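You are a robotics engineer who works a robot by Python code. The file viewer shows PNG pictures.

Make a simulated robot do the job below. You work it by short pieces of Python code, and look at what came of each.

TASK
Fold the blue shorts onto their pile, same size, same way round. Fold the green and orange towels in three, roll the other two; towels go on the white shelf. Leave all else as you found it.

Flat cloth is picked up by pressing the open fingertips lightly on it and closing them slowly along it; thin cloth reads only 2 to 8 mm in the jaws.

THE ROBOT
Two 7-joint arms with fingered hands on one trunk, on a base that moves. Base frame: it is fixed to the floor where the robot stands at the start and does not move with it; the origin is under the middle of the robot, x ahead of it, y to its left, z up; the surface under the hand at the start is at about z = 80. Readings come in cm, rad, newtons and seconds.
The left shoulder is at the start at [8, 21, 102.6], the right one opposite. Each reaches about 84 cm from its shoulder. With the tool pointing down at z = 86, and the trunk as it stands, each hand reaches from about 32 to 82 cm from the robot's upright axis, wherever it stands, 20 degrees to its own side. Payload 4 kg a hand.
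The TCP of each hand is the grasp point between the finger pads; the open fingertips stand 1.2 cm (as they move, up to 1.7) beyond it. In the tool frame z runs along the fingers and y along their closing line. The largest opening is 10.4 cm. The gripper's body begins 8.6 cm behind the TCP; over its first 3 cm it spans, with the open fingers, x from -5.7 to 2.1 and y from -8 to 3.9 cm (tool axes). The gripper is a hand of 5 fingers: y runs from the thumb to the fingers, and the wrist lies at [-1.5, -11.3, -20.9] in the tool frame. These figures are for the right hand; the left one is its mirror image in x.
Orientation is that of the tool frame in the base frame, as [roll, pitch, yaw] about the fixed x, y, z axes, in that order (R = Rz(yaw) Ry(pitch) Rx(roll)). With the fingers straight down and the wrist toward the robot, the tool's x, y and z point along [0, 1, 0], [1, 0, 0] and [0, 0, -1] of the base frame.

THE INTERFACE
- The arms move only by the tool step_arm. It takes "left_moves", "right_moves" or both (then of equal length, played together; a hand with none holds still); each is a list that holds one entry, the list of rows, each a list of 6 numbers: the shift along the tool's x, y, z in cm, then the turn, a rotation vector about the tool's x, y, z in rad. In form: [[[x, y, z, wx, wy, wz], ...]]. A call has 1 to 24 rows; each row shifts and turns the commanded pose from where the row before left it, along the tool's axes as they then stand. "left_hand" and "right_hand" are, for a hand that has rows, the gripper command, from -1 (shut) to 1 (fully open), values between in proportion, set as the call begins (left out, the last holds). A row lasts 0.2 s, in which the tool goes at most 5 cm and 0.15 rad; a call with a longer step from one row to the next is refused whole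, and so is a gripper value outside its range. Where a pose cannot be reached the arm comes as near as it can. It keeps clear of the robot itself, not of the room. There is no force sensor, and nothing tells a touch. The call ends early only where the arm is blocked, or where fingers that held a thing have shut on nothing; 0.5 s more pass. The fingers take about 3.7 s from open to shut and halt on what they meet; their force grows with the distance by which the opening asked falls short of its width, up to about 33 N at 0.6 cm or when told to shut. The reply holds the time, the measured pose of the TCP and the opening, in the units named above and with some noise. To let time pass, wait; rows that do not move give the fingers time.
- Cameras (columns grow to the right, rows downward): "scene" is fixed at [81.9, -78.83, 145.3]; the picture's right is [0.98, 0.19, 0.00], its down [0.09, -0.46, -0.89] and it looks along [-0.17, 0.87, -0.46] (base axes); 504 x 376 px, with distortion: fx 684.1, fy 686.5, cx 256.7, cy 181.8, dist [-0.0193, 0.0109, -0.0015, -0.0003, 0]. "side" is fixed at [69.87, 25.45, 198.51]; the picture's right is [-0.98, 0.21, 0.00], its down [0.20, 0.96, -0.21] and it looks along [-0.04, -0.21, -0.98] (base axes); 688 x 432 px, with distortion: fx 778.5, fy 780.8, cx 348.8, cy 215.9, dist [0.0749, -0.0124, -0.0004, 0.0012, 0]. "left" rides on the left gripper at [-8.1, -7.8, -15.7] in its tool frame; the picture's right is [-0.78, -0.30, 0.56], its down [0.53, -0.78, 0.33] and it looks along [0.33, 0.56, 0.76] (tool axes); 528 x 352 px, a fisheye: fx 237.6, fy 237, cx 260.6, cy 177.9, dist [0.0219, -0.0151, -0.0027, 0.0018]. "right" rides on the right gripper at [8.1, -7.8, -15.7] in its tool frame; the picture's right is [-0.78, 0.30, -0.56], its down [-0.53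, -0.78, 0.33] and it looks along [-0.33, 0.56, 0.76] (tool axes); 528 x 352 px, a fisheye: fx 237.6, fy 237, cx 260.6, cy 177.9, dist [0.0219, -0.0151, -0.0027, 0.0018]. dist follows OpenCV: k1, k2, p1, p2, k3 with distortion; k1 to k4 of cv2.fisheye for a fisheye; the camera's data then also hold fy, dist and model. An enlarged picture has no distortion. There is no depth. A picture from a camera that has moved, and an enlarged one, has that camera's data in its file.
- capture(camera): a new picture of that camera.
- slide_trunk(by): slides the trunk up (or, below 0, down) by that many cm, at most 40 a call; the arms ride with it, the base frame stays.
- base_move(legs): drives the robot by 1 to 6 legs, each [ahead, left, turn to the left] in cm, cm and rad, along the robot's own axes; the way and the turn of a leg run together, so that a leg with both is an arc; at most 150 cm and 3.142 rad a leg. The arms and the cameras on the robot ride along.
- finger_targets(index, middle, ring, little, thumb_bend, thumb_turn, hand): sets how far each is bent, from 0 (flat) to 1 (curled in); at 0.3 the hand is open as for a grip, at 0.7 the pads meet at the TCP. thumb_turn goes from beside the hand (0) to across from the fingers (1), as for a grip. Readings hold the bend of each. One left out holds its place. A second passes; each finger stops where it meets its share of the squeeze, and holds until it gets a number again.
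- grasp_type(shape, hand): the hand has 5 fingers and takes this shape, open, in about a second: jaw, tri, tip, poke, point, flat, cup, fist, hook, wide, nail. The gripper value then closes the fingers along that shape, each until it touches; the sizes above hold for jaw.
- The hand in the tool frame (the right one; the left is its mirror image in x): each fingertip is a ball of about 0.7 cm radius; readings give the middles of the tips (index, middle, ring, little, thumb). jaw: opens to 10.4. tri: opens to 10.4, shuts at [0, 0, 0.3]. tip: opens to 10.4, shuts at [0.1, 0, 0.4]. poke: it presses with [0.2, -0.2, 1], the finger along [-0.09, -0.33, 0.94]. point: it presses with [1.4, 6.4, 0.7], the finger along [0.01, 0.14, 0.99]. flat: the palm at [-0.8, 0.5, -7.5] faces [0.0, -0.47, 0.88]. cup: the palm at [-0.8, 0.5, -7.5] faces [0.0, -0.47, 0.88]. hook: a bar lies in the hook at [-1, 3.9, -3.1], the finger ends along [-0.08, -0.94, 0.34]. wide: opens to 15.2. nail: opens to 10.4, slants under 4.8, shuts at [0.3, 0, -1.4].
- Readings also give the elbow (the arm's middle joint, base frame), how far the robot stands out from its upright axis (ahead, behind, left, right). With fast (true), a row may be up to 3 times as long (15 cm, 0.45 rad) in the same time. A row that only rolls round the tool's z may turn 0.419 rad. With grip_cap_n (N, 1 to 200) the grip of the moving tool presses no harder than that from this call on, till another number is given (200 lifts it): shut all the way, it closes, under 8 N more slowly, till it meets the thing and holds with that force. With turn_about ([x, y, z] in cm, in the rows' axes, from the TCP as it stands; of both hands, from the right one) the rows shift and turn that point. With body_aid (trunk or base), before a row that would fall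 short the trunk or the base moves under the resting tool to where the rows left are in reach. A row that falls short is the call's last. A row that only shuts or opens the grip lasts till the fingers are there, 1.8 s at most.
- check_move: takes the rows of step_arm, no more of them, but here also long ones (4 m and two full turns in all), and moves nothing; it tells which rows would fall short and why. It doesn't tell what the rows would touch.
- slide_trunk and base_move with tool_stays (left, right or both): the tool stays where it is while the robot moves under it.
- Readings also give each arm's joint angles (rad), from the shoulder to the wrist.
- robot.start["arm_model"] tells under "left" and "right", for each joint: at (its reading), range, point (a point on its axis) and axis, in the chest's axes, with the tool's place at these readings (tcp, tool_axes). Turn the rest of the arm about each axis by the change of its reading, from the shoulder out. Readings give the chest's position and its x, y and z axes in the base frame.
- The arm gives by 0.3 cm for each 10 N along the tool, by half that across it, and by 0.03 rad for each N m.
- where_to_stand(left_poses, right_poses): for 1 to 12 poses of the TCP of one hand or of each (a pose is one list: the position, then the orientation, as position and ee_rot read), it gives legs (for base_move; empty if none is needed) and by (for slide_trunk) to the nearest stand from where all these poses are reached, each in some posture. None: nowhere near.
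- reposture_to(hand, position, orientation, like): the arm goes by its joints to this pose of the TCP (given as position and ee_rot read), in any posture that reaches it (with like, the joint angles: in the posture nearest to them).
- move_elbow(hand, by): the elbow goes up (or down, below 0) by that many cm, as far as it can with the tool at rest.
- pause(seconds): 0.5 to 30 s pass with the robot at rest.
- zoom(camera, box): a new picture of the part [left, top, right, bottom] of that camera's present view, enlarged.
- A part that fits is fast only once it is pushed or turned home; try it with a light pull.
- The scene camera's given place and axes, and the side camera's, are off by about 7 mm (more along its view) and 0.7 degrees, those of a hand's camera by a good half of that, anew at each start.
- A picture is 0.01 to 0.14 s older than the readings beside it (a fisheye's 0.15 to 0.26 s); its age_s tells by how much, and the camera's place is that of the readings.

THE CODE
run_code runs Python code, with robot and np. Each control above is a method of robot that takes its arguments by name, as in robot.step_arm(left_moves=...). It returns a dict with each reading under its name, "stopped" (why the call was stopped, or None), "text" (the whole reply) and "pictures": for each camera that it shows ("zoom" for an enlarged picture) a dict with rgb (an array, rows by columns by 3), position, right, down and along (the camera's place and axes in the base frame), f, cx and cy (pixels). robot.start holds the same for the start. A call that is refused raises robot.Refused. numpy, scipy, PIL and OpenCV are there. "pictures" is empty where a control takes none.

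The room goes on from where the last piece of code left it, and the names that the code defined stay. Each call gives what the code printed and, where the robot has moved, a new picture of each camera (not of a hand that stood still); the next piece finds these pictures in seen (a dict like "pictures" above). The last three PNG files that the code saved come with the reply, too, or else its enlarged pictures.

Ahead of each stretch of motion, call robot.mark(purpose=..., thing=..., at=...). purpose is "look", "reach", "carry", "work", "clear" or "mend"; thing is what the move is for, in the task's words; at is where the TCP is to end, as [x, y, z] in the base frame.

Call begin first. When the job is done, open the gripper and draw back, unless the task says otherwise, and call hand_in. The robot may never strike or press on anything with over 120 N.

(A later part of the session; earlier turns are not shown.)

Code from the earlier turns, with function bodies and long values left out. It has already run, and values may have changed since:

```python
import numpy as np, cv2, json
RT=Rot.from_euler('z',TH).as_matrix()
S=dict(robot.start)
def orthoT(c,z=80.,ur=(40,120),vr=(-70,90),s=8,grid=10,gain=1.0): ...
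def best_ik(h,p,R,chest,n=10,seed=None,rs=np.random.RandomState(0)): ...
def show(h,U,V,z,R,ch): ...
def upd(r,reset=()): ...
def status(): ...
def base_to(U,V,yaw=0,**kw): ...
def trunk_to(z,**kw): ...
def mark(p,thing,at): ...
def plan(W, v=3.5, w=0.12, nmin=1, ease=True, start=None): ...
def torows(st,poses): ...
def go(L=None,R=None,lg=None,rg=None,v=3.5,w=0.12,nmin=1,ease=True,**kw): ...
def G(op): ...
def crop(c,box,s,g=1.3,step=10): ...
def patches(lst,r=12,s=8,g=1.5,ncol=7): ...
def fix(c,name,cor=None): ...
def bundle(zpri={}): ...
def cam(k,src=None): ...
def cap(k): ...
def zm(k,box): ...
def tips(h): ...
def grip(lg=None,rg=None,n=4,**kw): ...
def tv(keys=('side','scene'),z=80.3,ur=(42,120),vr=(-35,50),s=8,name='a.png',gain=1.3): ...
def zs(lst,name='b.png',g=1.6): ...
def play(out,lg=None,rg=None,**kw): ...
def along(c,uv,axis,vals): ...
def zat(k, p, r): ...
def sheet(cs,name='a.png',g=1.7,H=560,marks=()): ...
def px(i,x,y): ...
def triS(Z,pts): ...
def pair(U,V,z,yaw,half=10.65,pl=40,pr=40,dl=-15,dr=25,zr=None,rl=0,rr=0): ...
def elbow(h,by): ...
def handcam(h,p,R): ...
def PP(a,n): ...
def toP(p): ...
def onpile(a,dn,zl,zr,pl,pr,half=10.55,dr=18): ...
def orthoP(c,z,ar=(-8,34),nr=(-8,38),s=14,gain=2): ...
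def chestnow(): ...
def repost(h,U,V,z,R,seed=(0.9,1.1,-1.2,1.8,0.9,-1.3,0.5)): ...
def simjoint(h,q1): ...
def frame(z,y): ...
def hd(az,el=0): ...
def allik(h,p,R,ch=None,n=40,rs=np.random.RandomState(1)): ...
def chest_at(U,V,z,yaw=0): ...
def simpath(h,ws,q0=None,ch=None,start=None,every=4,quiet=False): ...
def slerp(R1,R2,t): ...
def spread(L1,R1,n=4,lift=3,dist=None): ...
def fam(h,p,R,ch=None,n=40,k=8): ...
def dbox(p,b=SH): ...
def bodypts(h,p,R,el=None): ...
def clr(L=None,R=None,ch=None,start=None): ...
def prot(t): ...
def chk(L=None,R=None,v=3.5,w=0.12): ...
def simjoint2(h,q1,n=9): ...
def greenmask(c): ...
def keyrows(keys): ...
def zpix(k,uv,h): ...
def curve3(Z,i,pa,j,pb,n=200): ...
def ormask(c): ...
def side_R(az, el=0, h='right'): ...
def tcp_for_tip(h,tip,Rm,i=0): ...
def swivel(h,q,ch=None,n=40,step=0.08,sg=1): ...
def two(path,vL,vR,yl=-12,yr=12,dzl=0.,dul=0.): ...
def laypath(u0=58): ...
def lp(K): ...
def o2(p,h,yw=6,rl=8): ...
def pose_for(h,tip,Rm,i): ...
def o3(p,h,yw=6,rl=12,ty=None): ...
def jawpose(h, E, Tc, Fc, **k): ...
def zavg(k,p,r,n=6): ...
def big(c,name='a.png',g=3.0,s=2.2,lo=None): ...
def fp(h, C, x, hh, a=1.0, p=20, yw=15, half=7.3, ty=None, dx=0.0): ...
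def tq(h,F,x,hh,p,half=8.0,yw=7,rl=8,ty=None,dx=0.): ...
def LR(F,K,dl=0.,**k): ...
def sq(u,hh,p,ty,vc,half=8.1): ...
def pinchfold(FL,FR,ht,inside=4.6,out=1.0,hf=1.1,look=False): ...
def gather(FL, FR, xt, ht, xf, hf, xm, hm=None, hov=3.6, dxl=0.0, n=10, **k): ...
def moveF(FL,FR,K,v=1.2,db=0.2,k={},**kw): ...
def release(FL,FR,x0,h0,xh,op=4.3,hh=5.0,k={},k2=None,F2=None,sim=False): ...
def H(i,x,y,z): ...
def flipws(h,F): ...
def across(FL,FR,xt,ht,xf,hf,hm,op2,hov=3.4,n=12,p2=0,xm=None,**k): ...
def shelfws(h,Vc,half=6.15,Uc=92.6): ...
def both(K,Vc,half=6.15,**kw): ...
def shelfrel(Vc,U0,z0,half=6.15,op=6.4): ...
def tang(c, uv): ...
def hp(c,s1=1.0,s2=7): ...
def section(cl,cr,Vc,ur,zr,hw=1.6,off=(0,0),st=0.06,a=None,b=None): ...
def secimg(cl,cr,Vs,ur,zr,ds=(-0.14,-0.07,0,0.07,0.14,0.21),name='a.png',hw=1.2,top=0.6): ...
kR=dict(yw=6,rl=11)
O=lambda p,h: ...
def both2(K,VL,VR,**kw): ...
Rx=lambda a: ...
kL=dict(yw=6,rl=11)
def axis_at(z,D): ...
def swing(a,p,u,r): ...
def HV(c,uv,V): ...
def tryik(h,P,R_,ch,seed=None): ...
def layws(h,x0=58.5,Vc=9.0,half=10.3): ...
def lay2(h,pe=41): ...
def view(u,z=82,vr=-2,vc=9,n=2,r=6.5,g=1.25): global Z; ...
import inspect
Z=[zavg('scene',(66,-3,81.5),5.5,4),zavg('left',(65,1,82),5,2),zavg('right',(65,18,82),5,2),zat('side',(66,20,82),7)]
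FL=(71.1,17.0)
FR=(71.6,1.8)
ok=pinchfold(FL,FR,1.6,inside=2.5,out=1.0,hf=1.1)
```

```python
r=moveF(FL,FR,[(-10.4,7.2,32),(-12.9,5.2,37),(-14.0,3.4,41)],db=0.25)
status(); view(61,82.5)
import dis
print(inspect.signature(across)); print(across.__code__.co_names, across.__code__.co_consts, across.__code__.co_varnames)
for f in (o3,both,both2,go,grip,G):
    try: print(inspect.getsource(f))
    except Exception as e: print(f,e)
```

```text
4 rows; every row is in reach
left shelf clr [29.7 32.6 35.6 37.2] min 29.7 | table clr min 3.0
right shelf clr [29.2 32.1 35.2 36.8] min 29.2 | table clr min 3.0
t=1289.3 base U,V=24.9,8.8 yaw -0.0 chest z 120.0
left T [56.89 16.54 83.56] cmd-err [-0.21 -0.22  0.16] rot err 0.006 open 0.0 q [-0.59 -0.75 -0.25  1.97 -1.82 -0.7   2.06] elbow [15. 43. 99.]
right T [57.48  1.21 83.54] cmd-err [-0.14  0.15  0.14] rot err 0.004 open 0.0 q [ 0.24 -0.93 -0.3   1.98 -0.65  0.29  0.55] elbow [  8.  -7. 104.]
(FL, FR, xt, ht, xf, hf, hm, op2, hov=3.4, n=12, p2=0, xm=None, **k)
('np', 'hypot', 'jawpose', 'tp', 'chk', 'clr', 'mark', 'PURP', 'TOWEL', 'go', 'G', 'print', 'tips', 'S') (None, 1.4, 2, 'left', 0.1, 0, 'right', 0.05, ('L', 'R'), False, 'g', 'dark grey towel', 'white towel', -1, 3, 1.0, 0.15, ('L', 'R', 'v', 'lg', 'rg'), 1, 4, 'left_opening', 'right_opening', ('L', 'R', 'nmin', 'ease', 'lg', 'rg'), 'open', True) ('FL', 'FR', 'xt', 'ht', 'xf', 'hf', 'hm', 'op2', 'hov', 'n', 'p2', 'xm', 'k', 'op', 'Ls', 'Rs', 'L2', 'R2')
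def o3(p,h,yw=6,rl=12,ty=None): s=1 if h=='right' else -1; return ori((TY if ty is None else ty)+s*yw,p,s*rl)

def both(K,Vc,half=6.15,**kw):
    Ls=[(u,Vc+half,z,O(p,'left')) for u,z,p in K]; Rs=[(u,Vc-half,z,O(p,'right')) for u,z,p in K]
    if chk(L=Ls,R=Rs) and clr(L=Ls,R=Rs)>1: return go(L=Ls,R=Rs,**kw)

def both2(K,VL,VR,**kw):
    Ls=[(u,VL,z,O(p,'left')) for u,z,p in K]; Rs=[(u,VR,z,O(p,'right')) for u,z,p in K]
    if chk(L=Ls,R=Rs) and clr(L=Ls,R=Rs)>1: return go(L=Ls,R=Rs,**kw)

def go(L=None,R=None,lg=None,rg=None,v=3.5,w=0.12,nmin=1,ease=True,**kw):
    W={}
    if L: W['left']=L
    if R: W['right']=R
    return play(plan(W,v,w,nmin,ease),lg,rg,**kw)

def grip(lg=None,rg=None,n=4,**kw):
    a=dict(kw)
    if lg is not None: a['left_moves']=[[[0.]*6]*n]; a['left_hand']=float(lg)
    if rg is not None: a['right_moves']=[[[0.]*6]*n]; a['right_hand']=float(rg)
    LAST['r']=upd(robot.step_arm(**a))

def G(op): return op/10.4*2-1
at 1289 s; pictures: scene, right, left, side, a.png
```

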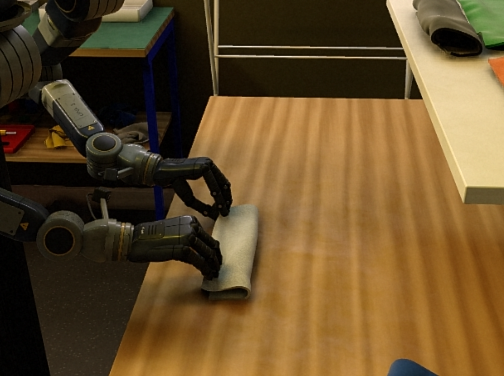

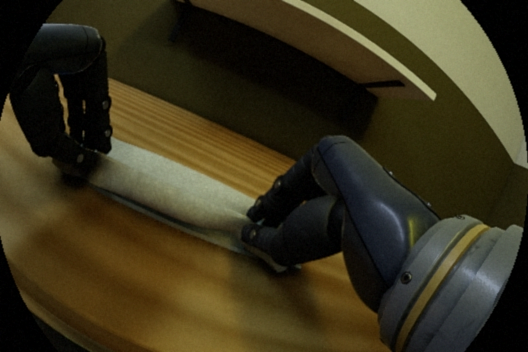

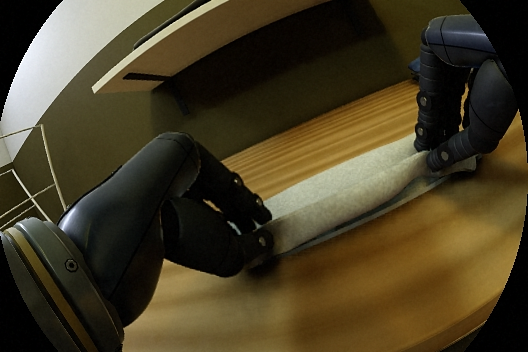

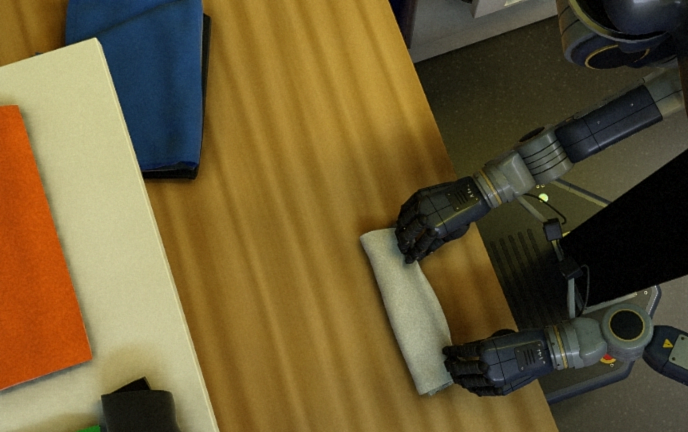

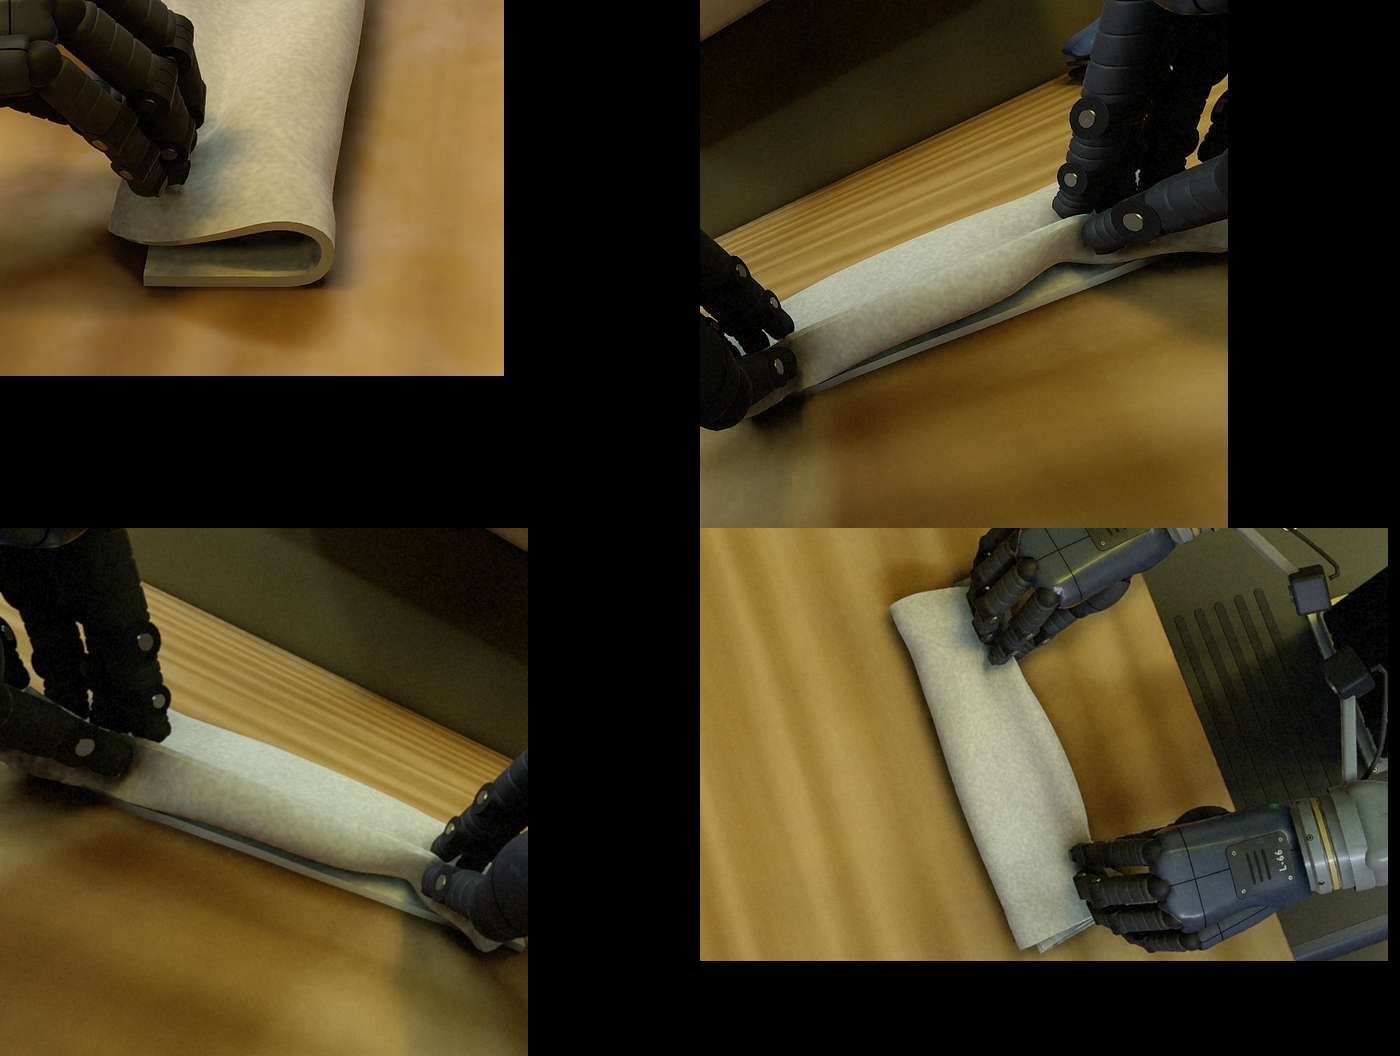

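```python
kk=dict(yw=8,rl=12)
mark('clear','white towel',(60,3,86.5))
r=release(FL,FR,-14.0,3.4,-11.3,op=8.6,hh=6.4,k2=kk,F2=((71.1,15.7),(71.6,3.4)))
status(); view(61,82.5)
```

```text
8 rows; every row is in reach
left shelf clr [37.7 38.  37.3 36.2 35.  33.9 31.3 29.7] min 29.7 | table clr min 3.8
right shelf clr [37.2 37.6 36.8 35.8 34.5 33.3 30.8 29.3] min 29.3 | table clr min 3.8
t=1292.7 base U,V=24.9,8.8 yaw -0.0 chest z 120.0
left T [59.67 15.21 86.73] cmd-err [-0.14 -0.16 -0.01] rot err 0.002 open 8.51 q [-0.58 -0.2   0.1   2.26 -0.05 -1.38  0.44] elbow [26. 34. 91.]
right T [60.33  2.96 86.78] cmd-err [0.02 0.02 0.04] rot err 0.002 open 8.48 q [-0.35 -0.17 -0.04  2.24  0.02 -1.39  0.3 ] elbow [ 27. -15.  91.]
at 1293 s; pictures: scene, right, left, side, a.png
```

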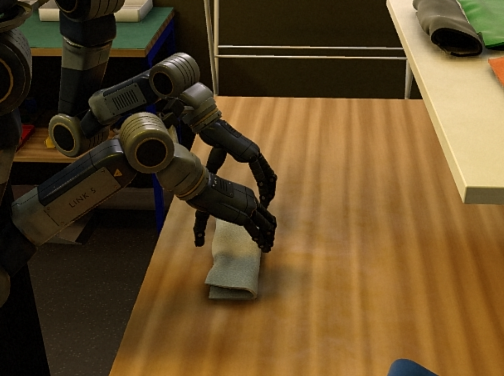

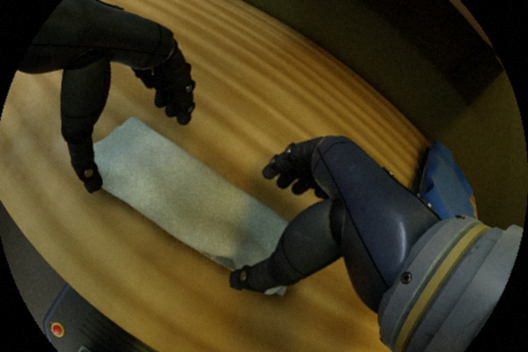

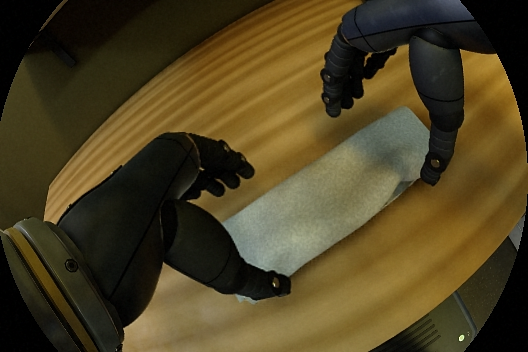

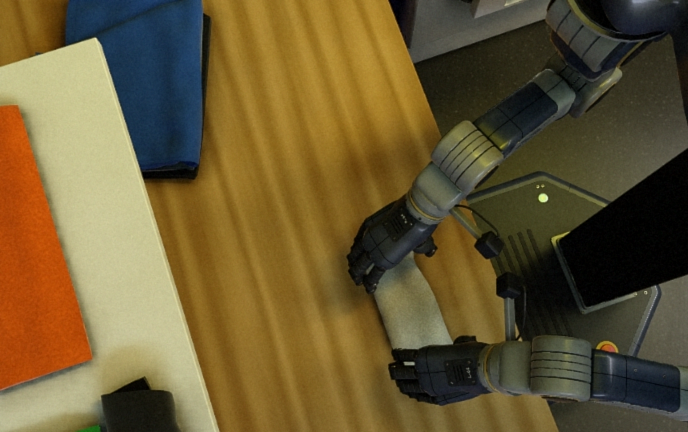

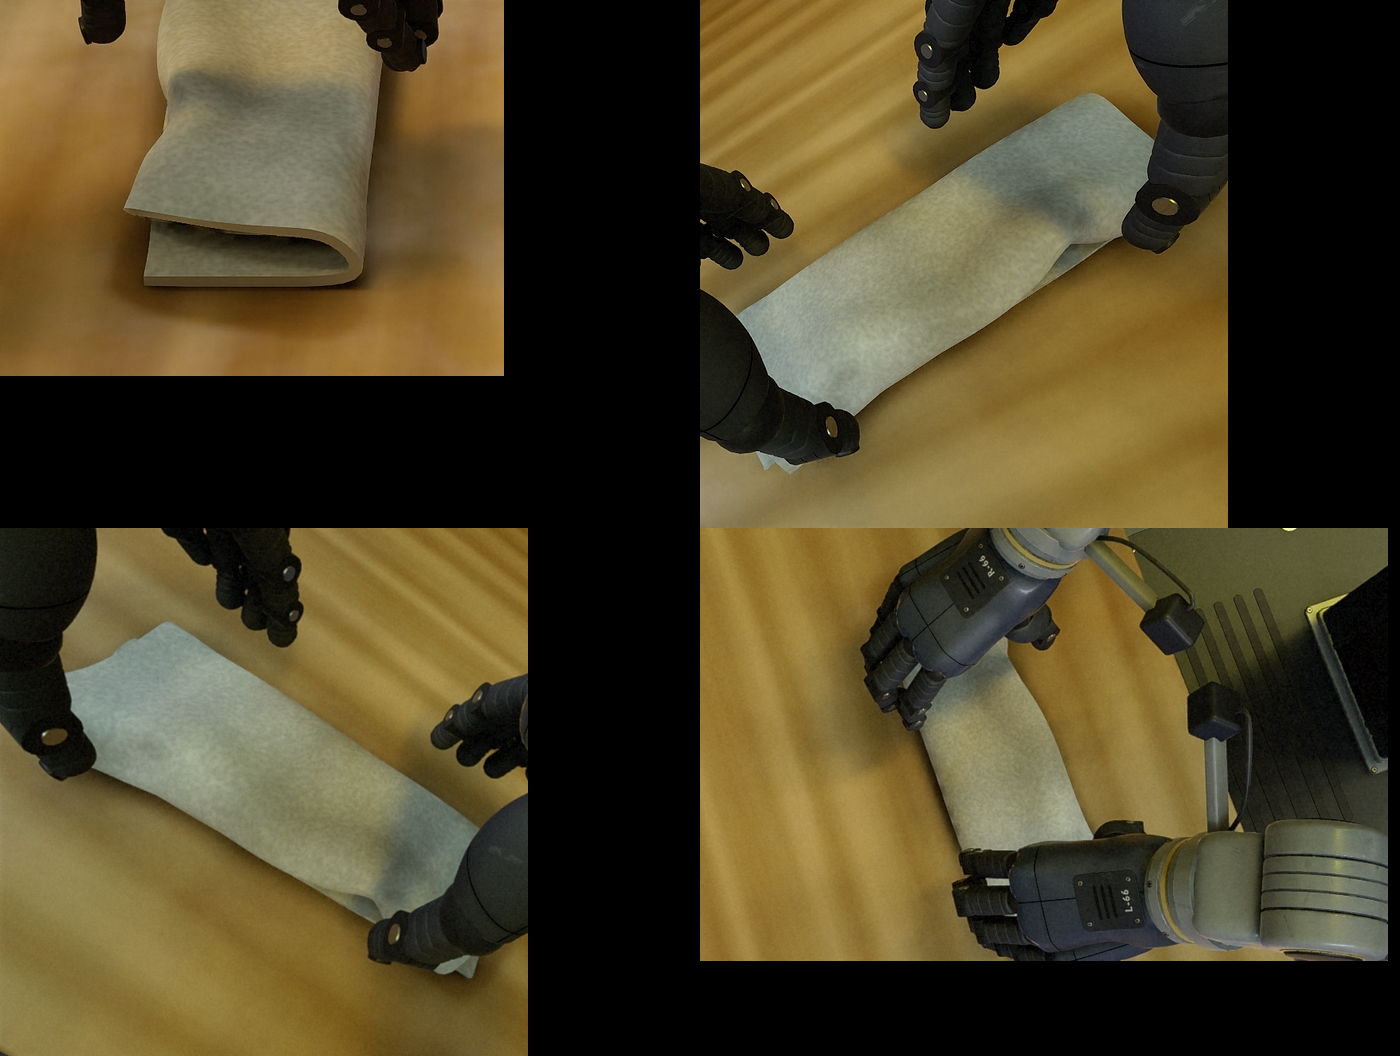

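```python
zl=zavg('left',(60,9,82),13,2); zr=zavg('right',(60,9,82),13,2)
tv([zl,zr,zat('side',(60,9,82),15),zavg('scene',(60,6,82),14,2)],z=82,ur=(50,70),vr=(-8,26),s=20,gain=1.3)
secimg(zl,zr,[3,6,9,12,15],(52,68),(79,86),name='b.png')
```

```text
at 1293 s; pictures: a.png, b.png
```

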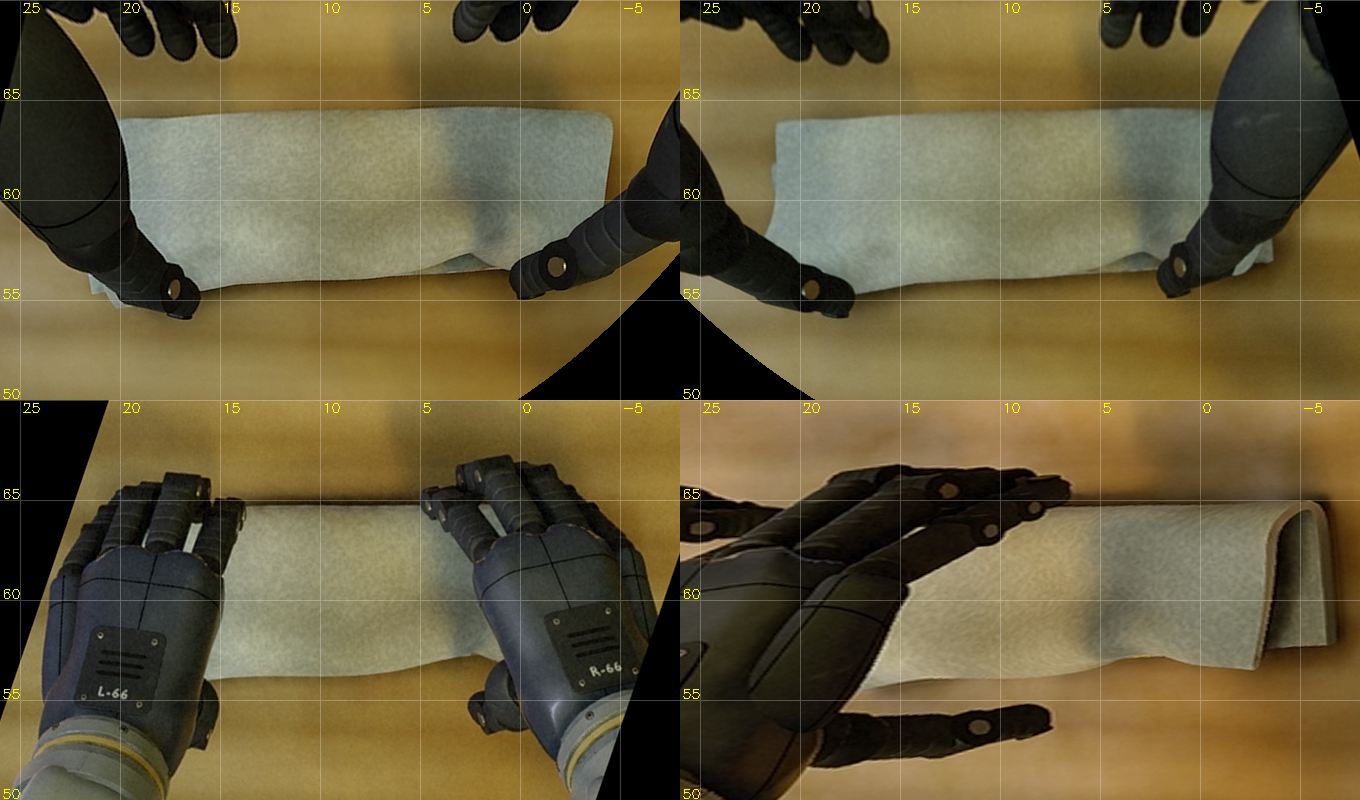

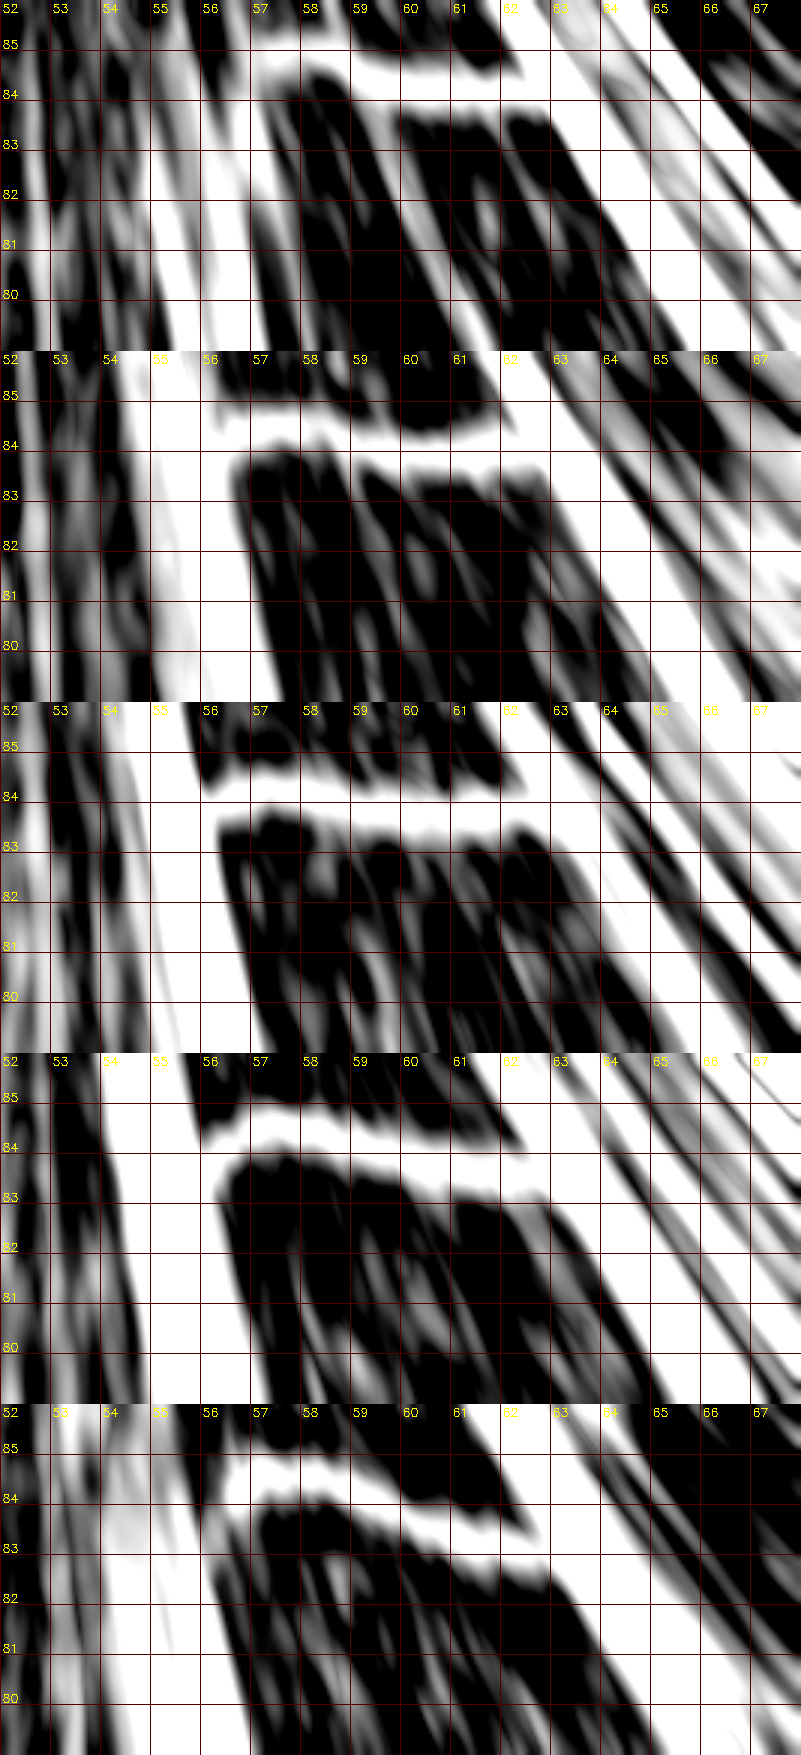

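```python
PURP='reach'
TY=2.0; FL=(64.4,15.3); FR=(64.75,3.0)
r=across(FL,FR,-9.5,2.55,1.1,1.35,2.4,2.0,hov=2.6,n=12,p2=-5,**kk)
status(); view(60,83)
```

```text
4 rows; every row is in reach
left shelf clr [29.7 29.5 30.9 31.1] min 29.5 | table clr min 3.6
right shelf clr [29.1 28.9 30.2 30.6] min 28.9 | table clr min 3.6
[[65.46 15.45 80.98]
 [54.63 15.62 82.48]] [[65.93  2.96 80.99]
 [55.1   1.84 82.55]] 9.32 9.35
open 1.37 1.6
t=1297.2 base U,V=24.9,8.8 yaw -0.0 chest z 120.0
left T [60.14 14.91 82.35] cmd-err [-0.07 -0.25 -0.05] rot err 0.008 open 1.37 q [-0.55 -0.17  0.12  2.11  0.02 -1.35  0.39] elbow [27. 34. 91.]
right T [60.65  2.92 82.37] cmd-err [ 0.1   0.07 -0.03] rot err 0.004 open 1.6 q [-0.34 -0.15 -0.03  2.1   0.07 -1.36  0.26] elbow [ 27. -14.  91.]
at 1297 s; pictures: scene, right, left, side, a.png
```

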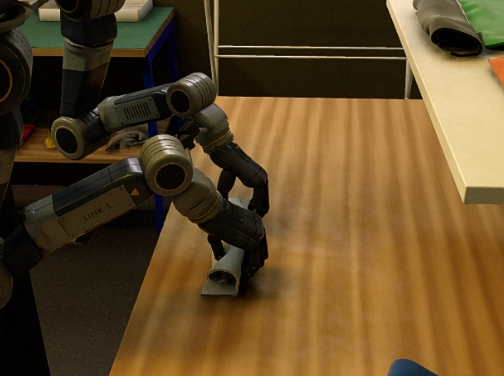

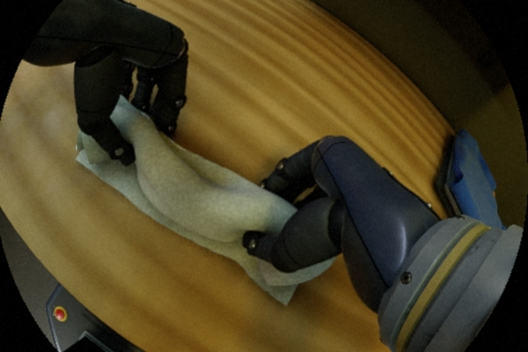

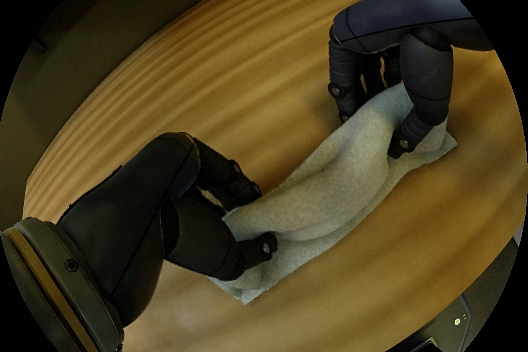

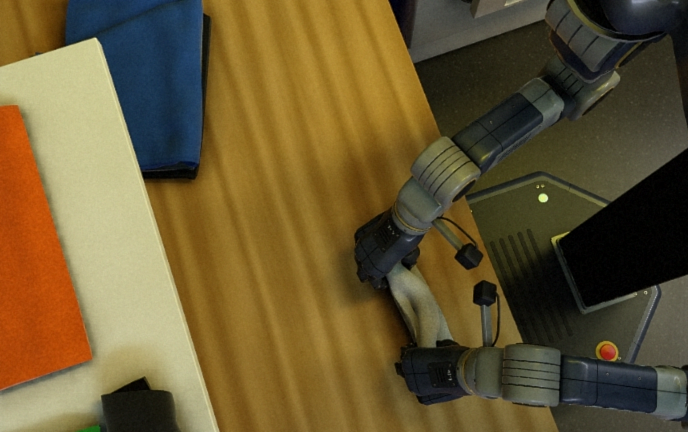

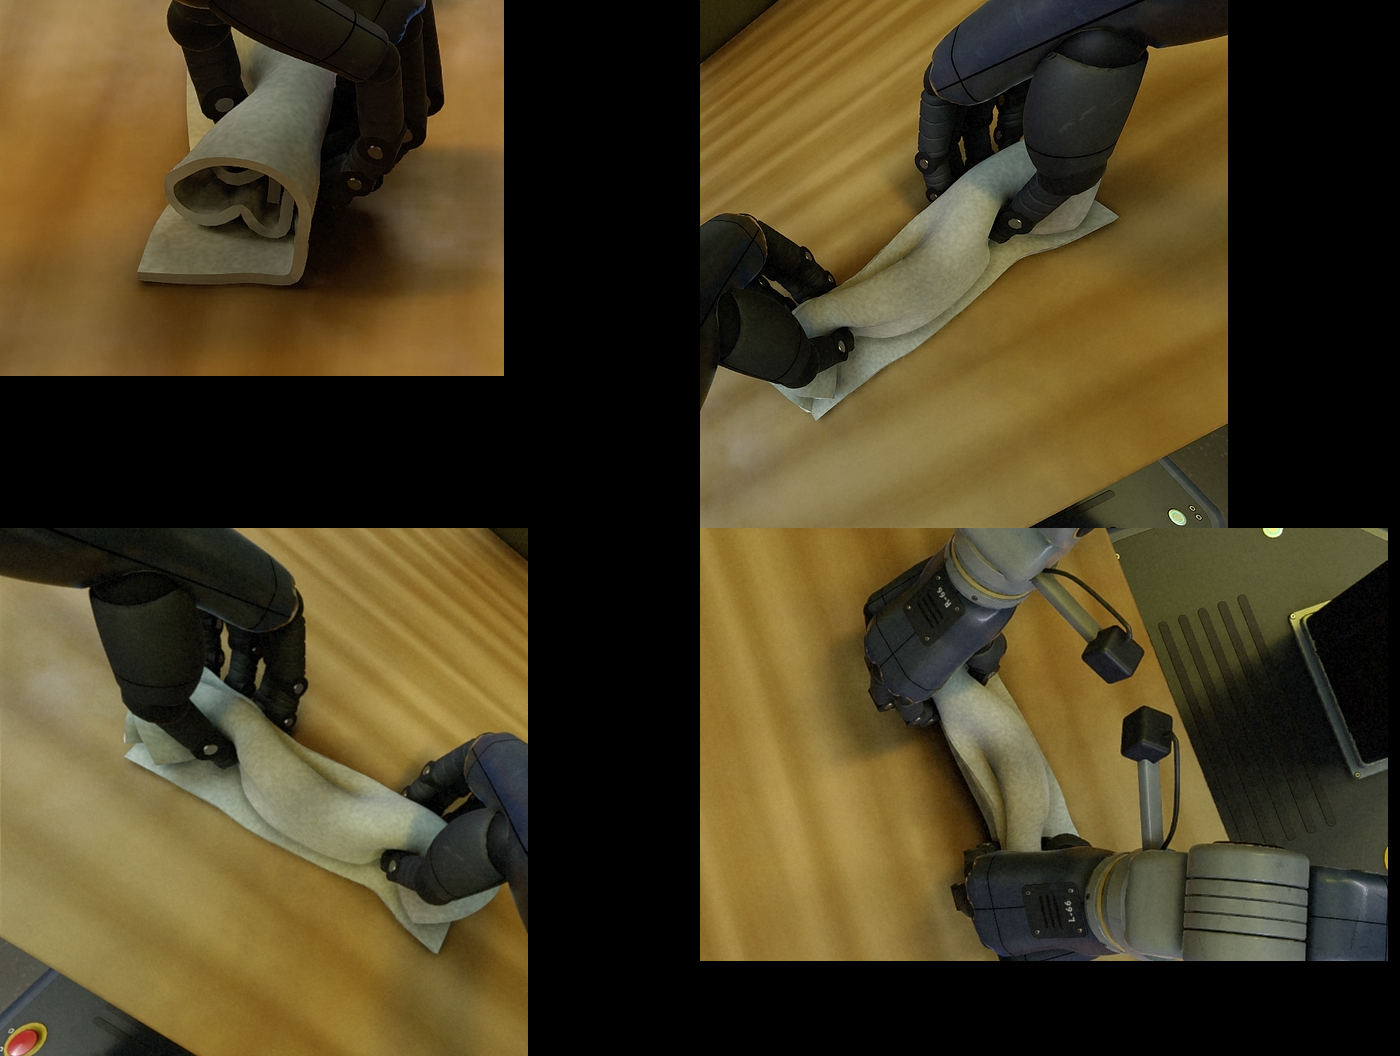

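```python
print(kL,kR)
mark('carry','white towel',(92.3,-16,118))
Ls=[(60.3,15.15,85,o3(0,'left',**kk)),(61.5,15.1,93,O(22,'left'))]
Rs=[(60.6,2.85,85,o3(0,'right',**kk)),(61.5,2.8,93,O(22,'right'))]
if chk(L=Ls,R=Rs) and clr(L=Ls,R=Rs)>1: go(L=Ls,R=Rs,v=1.4,w=0.08)
status(); view(61,90)
```

```text
{'yw': 6, 'rl': 11} {'yw': 6, 'rl': 11}
6 rows; every row is in reach
left shelf clr [30.7 29.8 28.7 27.8 27.2 26.8] min 26.8 | table clr min 5.3
right shelf clr [30.2 29.5 28.4 27.7 27.1 26.8] min 26.8 | table clr min 5.3
t=1299.8 base U,V=24.9,8.8 yaw -0.0 chest z 120.0
left T [61.39 14.89 92.92] cmd-err [-0.11 -0.21 -0.08] rot err 0.006 open 1.12 q [-0.62 -0.35 -0.06  2.38 -0.46 -1.08  0.68] elbow [23. 37. 92.]
right T [61.49  2.88 93.03] cmd-err [-0.01  0.08  0.03] rot err 0.001 open 1.51 q [-0.41 -0.37 -0.22  2.39 -0.44 -1.04  0.6 ] elbow [ 22. -17.  93.]
at 1301 s; pictures: scene, right, left, side, a.png
```

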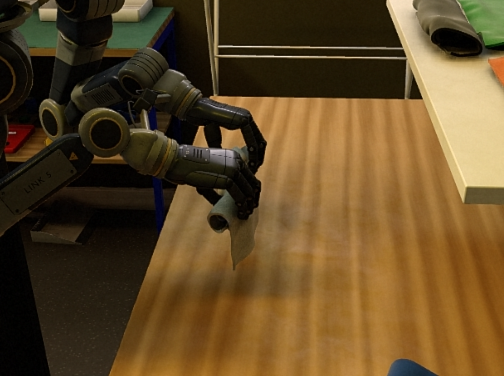

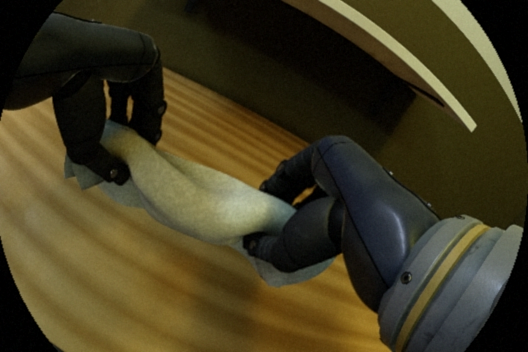

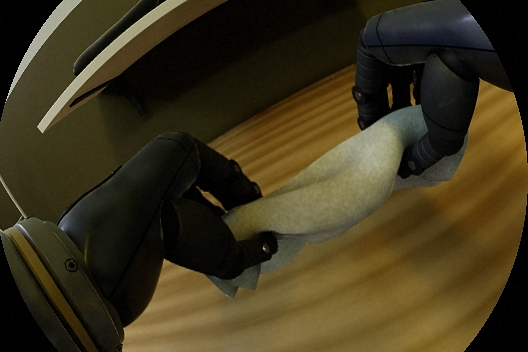

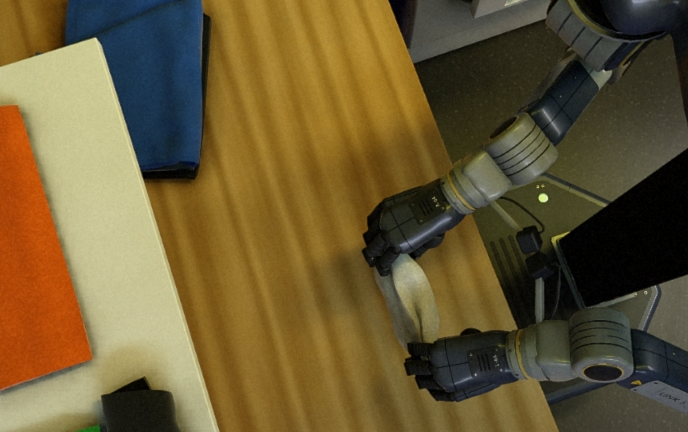

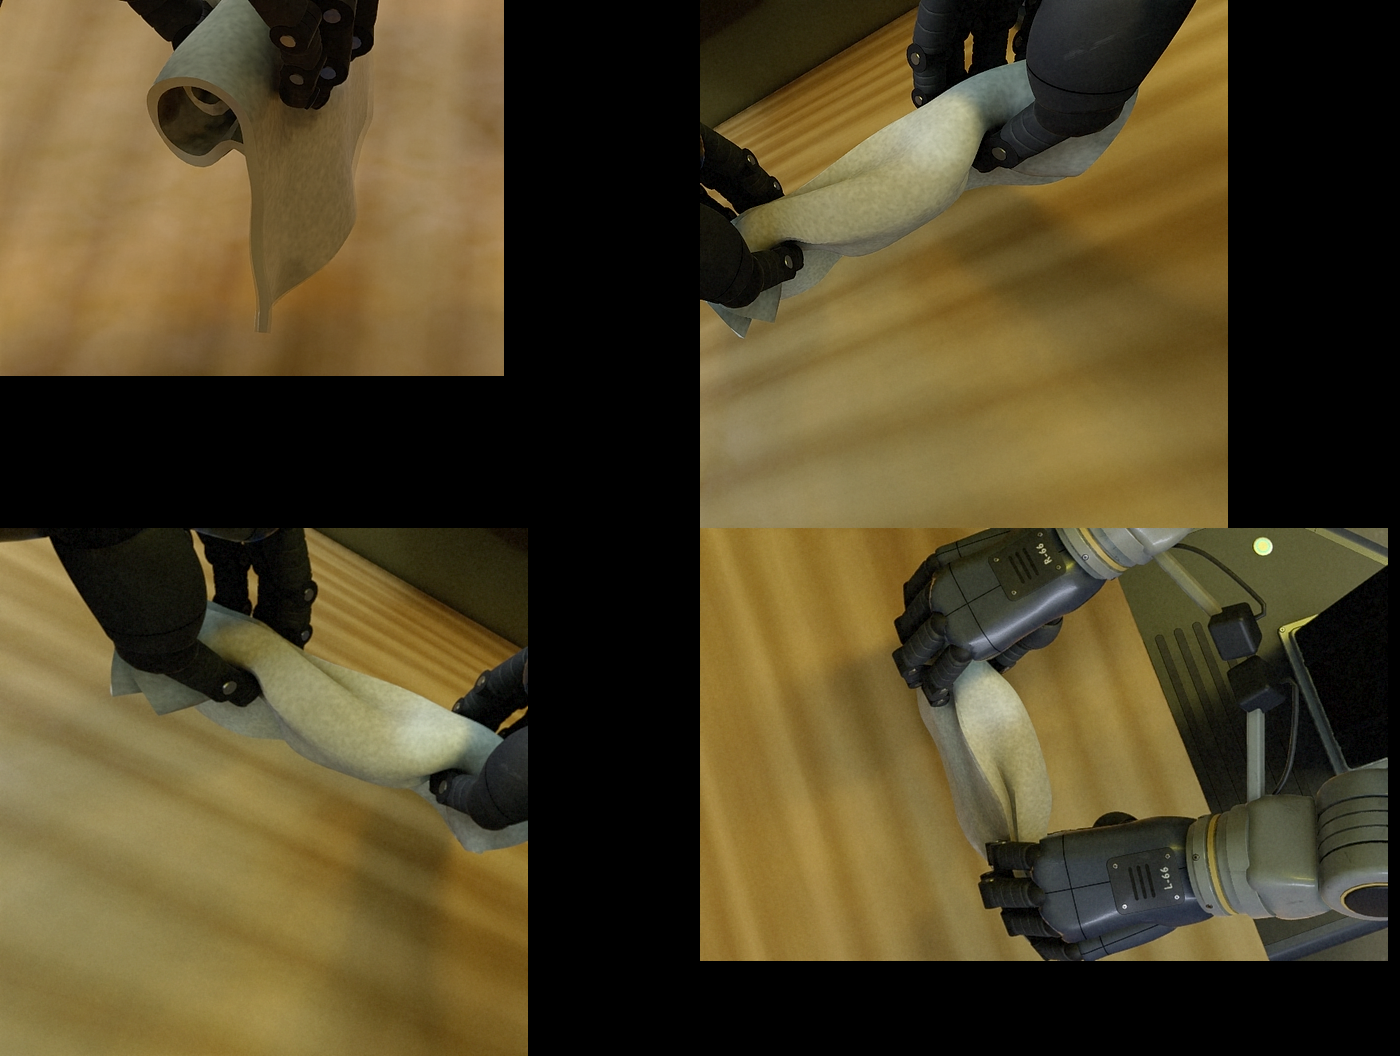

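```python
def camsep(p,k,half=6.15):
    RL=RT.T@o3(p,'left',ty=0,**k); RR=RT.T@o3(p,'right',ty=0,**k)
    a=np.array([0,half,0])+RL@[-8.1,-7.8,-15.7]; b=np.array([0,-half,0])+RR@[8.1,-7.8,-15.7]
    return (a-b)[1].round(2)
for k in (dict(yw=6,rl=11),dict(yw=8,rl=12),dict(yw=9,rl=13)):
    print(k,[camsep(p,k) for p in (-5,0,12,22,35,45)])
zs=zavg('scene',(61,-2,89),7,2)
Z=[zs,zat('side',(46,9,104),7)]; sheet(Z,g=1.4)
```

```text
{'yw': 6, 'rl': 11} [np.float64(4.02), np.float64(4.07), np.float64(3.98), np.float64(3.64), np.float64(2.89), np.float64(2.08)]
{'yw': 8, 'rl': 12} [np.float64(5.11), np.float64(5.24), np.float64(5.3), np.float64(5.05), np.float64(4.35), np.float64(3.53)]
{'yw': 9, 'rl': 13} [np.float64(5.96), np.float64(6.13), np.float64(6.22), np.float64(5.98), np.float64(5.25), np.float64(4.39)]
at 1301 s; pictures: a.png
```

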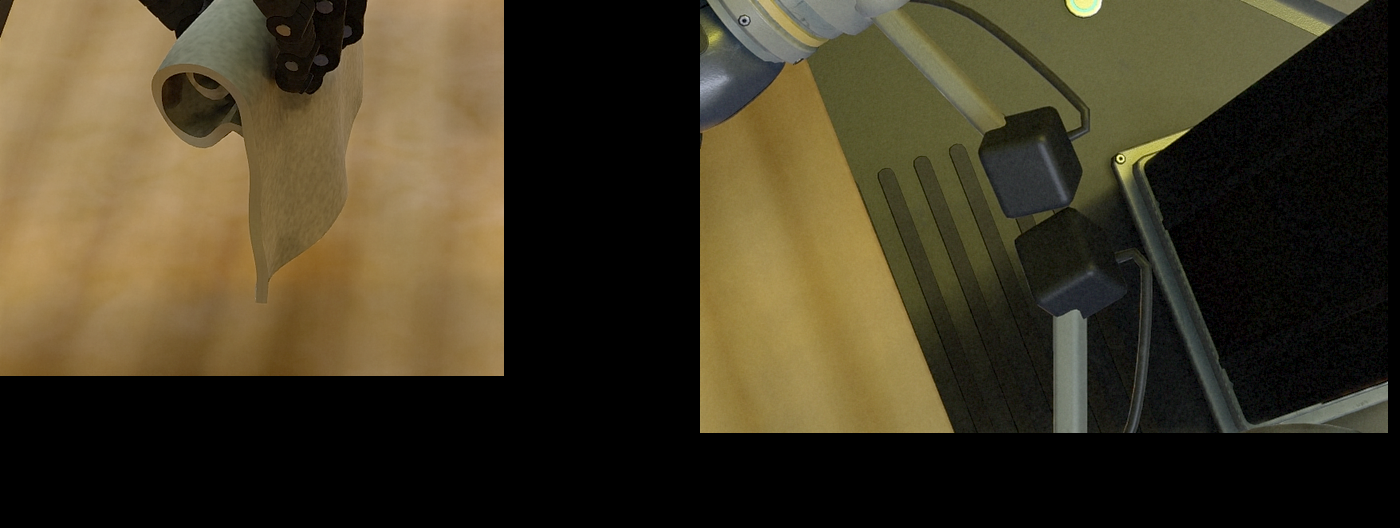

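```python
kL=dict(yw=9,rl=13); kR=dict(yw=9,rl=13)
both([(63.0,99.5,24)],8.95,v=1.6,w=0.08)
print(S['left_opening'],S['right_opening'])
trunk_to(141); print(S['left_opening'],S['right_opening'])
r=base_to(31.5,-8.5); 
status(); view(69,117,vr=-20,vc=-8.5)
```

```text
4 rows; every row is in reach
left shelf clr [26.  24.5 23.1 22.4] min 22.4 | table clr min 15.7
right shelf clr [26.  24.5 23.1 22.4] min 22.4 | table clr min 15.7
1.12 1.51
1.09 1.51
t=1308.2 base U,V=31.6,-8.2 yaw 0.3 chest z 141.0
left T [ 69.77  -2.5  120.41] cmd-err [0. 0. 0.] rot err 0.000 open 1.09 q [-0.61 -0.11  0.05  2.48 -0.25 -1.32  0.46] elbow [ 35.  16. 111.]
right T [ 69.91 -14.52 120.43] cmd-err [0. 0. 0.] rot err 0.000 open 1.51 q [-0.4  -0.11 -0.13  2.48 -0.24 -1.31  0.43] elbow [ 35. -32. 111.]
at 1308 s; pictures: scene, right, left, side, a.png
```

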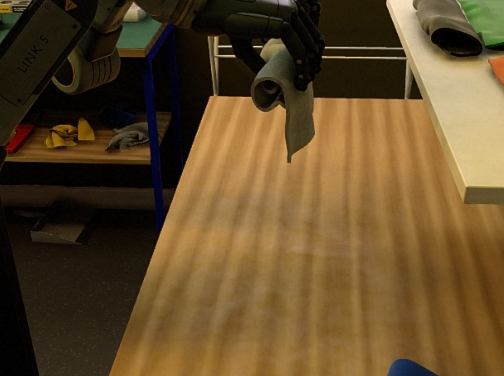

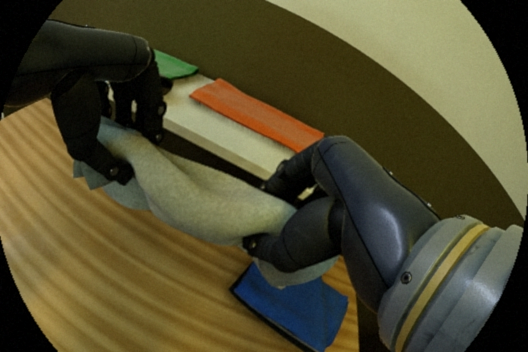

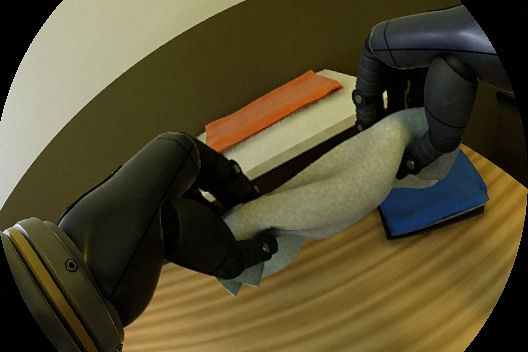

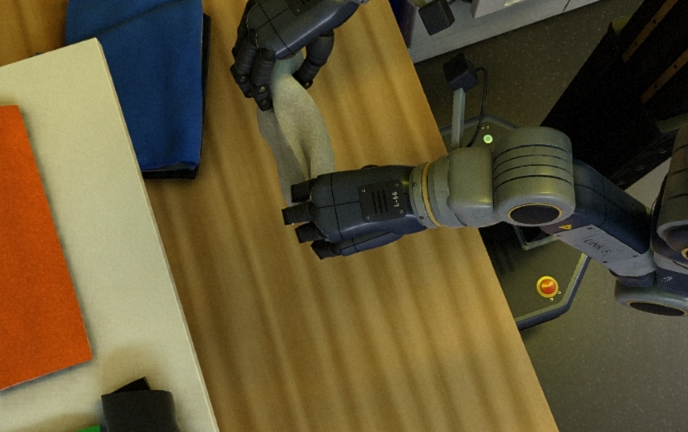

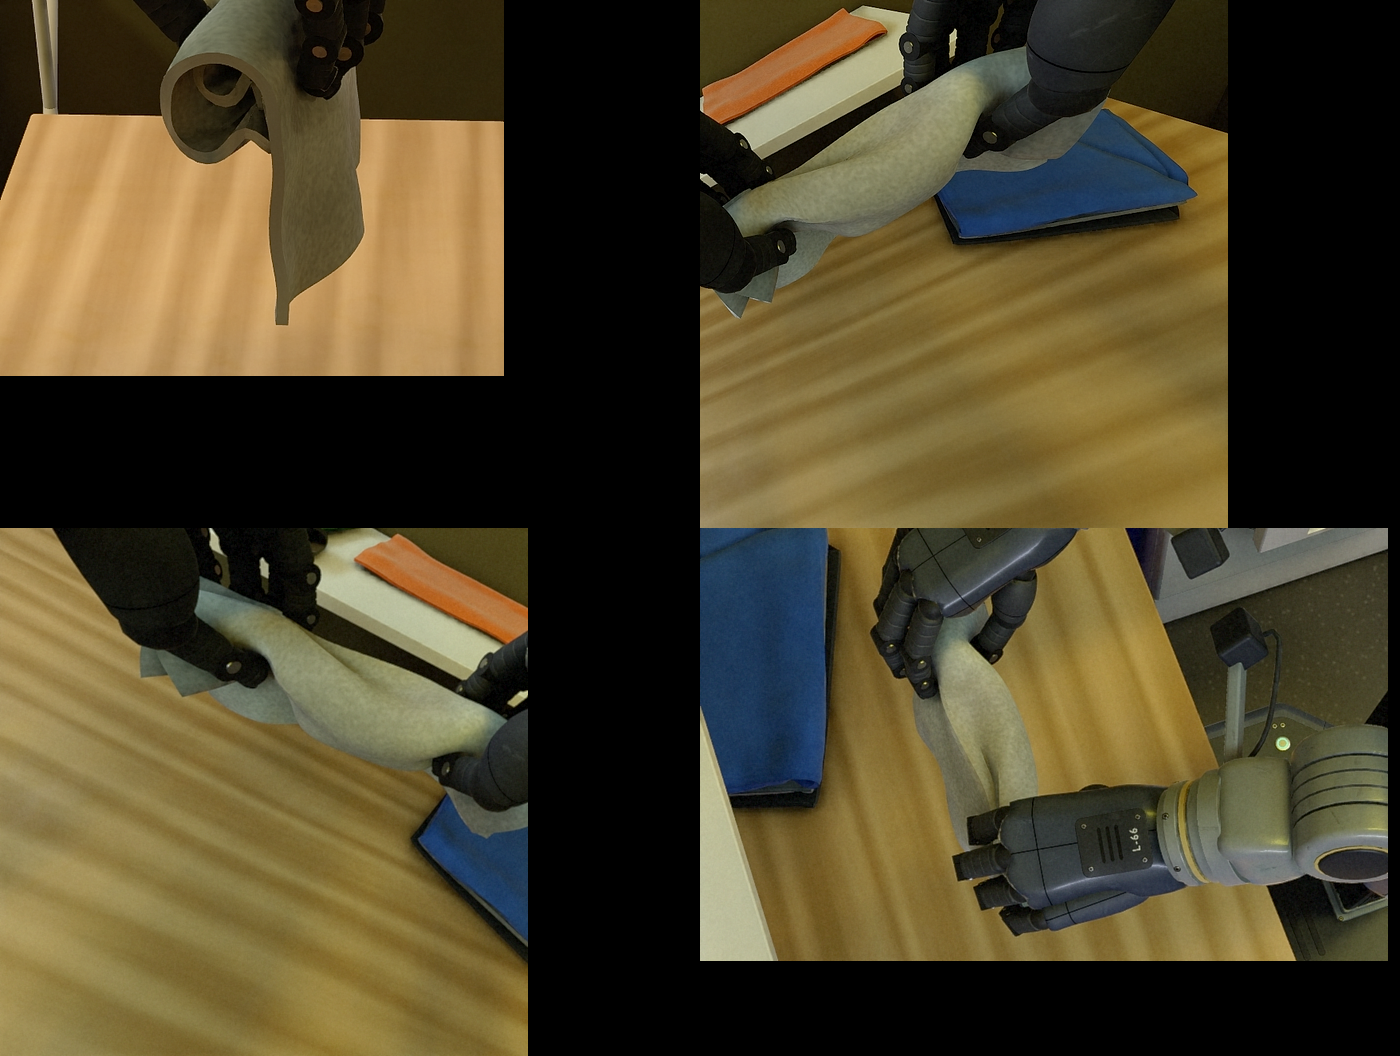

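```python
mark('carry','white towel',(92.6,-15.2,118.3))
r=both([(80,120.4,28),(84.5,120.1,30),(88.5,119.7,30),(91.2,119.1,27),(92.7,118.4,21)],-8.9,v=1.3,w=0.08)
status(); view(91,117,vr=-20,vc=-9)
```

```text
9 rows; every row is in reach
left shelf clr [15.3 13.3 11.1  9.4  8.2  7.8  6.1  5.3  5.3] min 5.3 | table clr min 25.6
right shelf clr [15.2 13.2 11.1  9.4  8.2  7.8  6.1  5.3  5.3] min 5.3 | table clr min 25.5
t=1312.6 base U,V=31.6,-8.2 yaw 0.3 chest z 141.0
left T [ 92.55  -2.65 118.47] cmd-err [-0.15  0.1   0.07] rot err 0.005 open 1.09 q [-0.35  0.52  0.18  1.68  0.05 -1.17  0.12] elbow [ 52.   8. 114.]
right T [ 92.61 -14.93 118.57] cmd-err [-0.09  0.12  0.17] rot err 0.003 open 1.48 q [-0.2   0.52  0.02  1.69  0.1  -1.18  0.16] elbow [ 53. -27. 114.]
at 1313 s; pictures: scene, right, left, side, a.png
```

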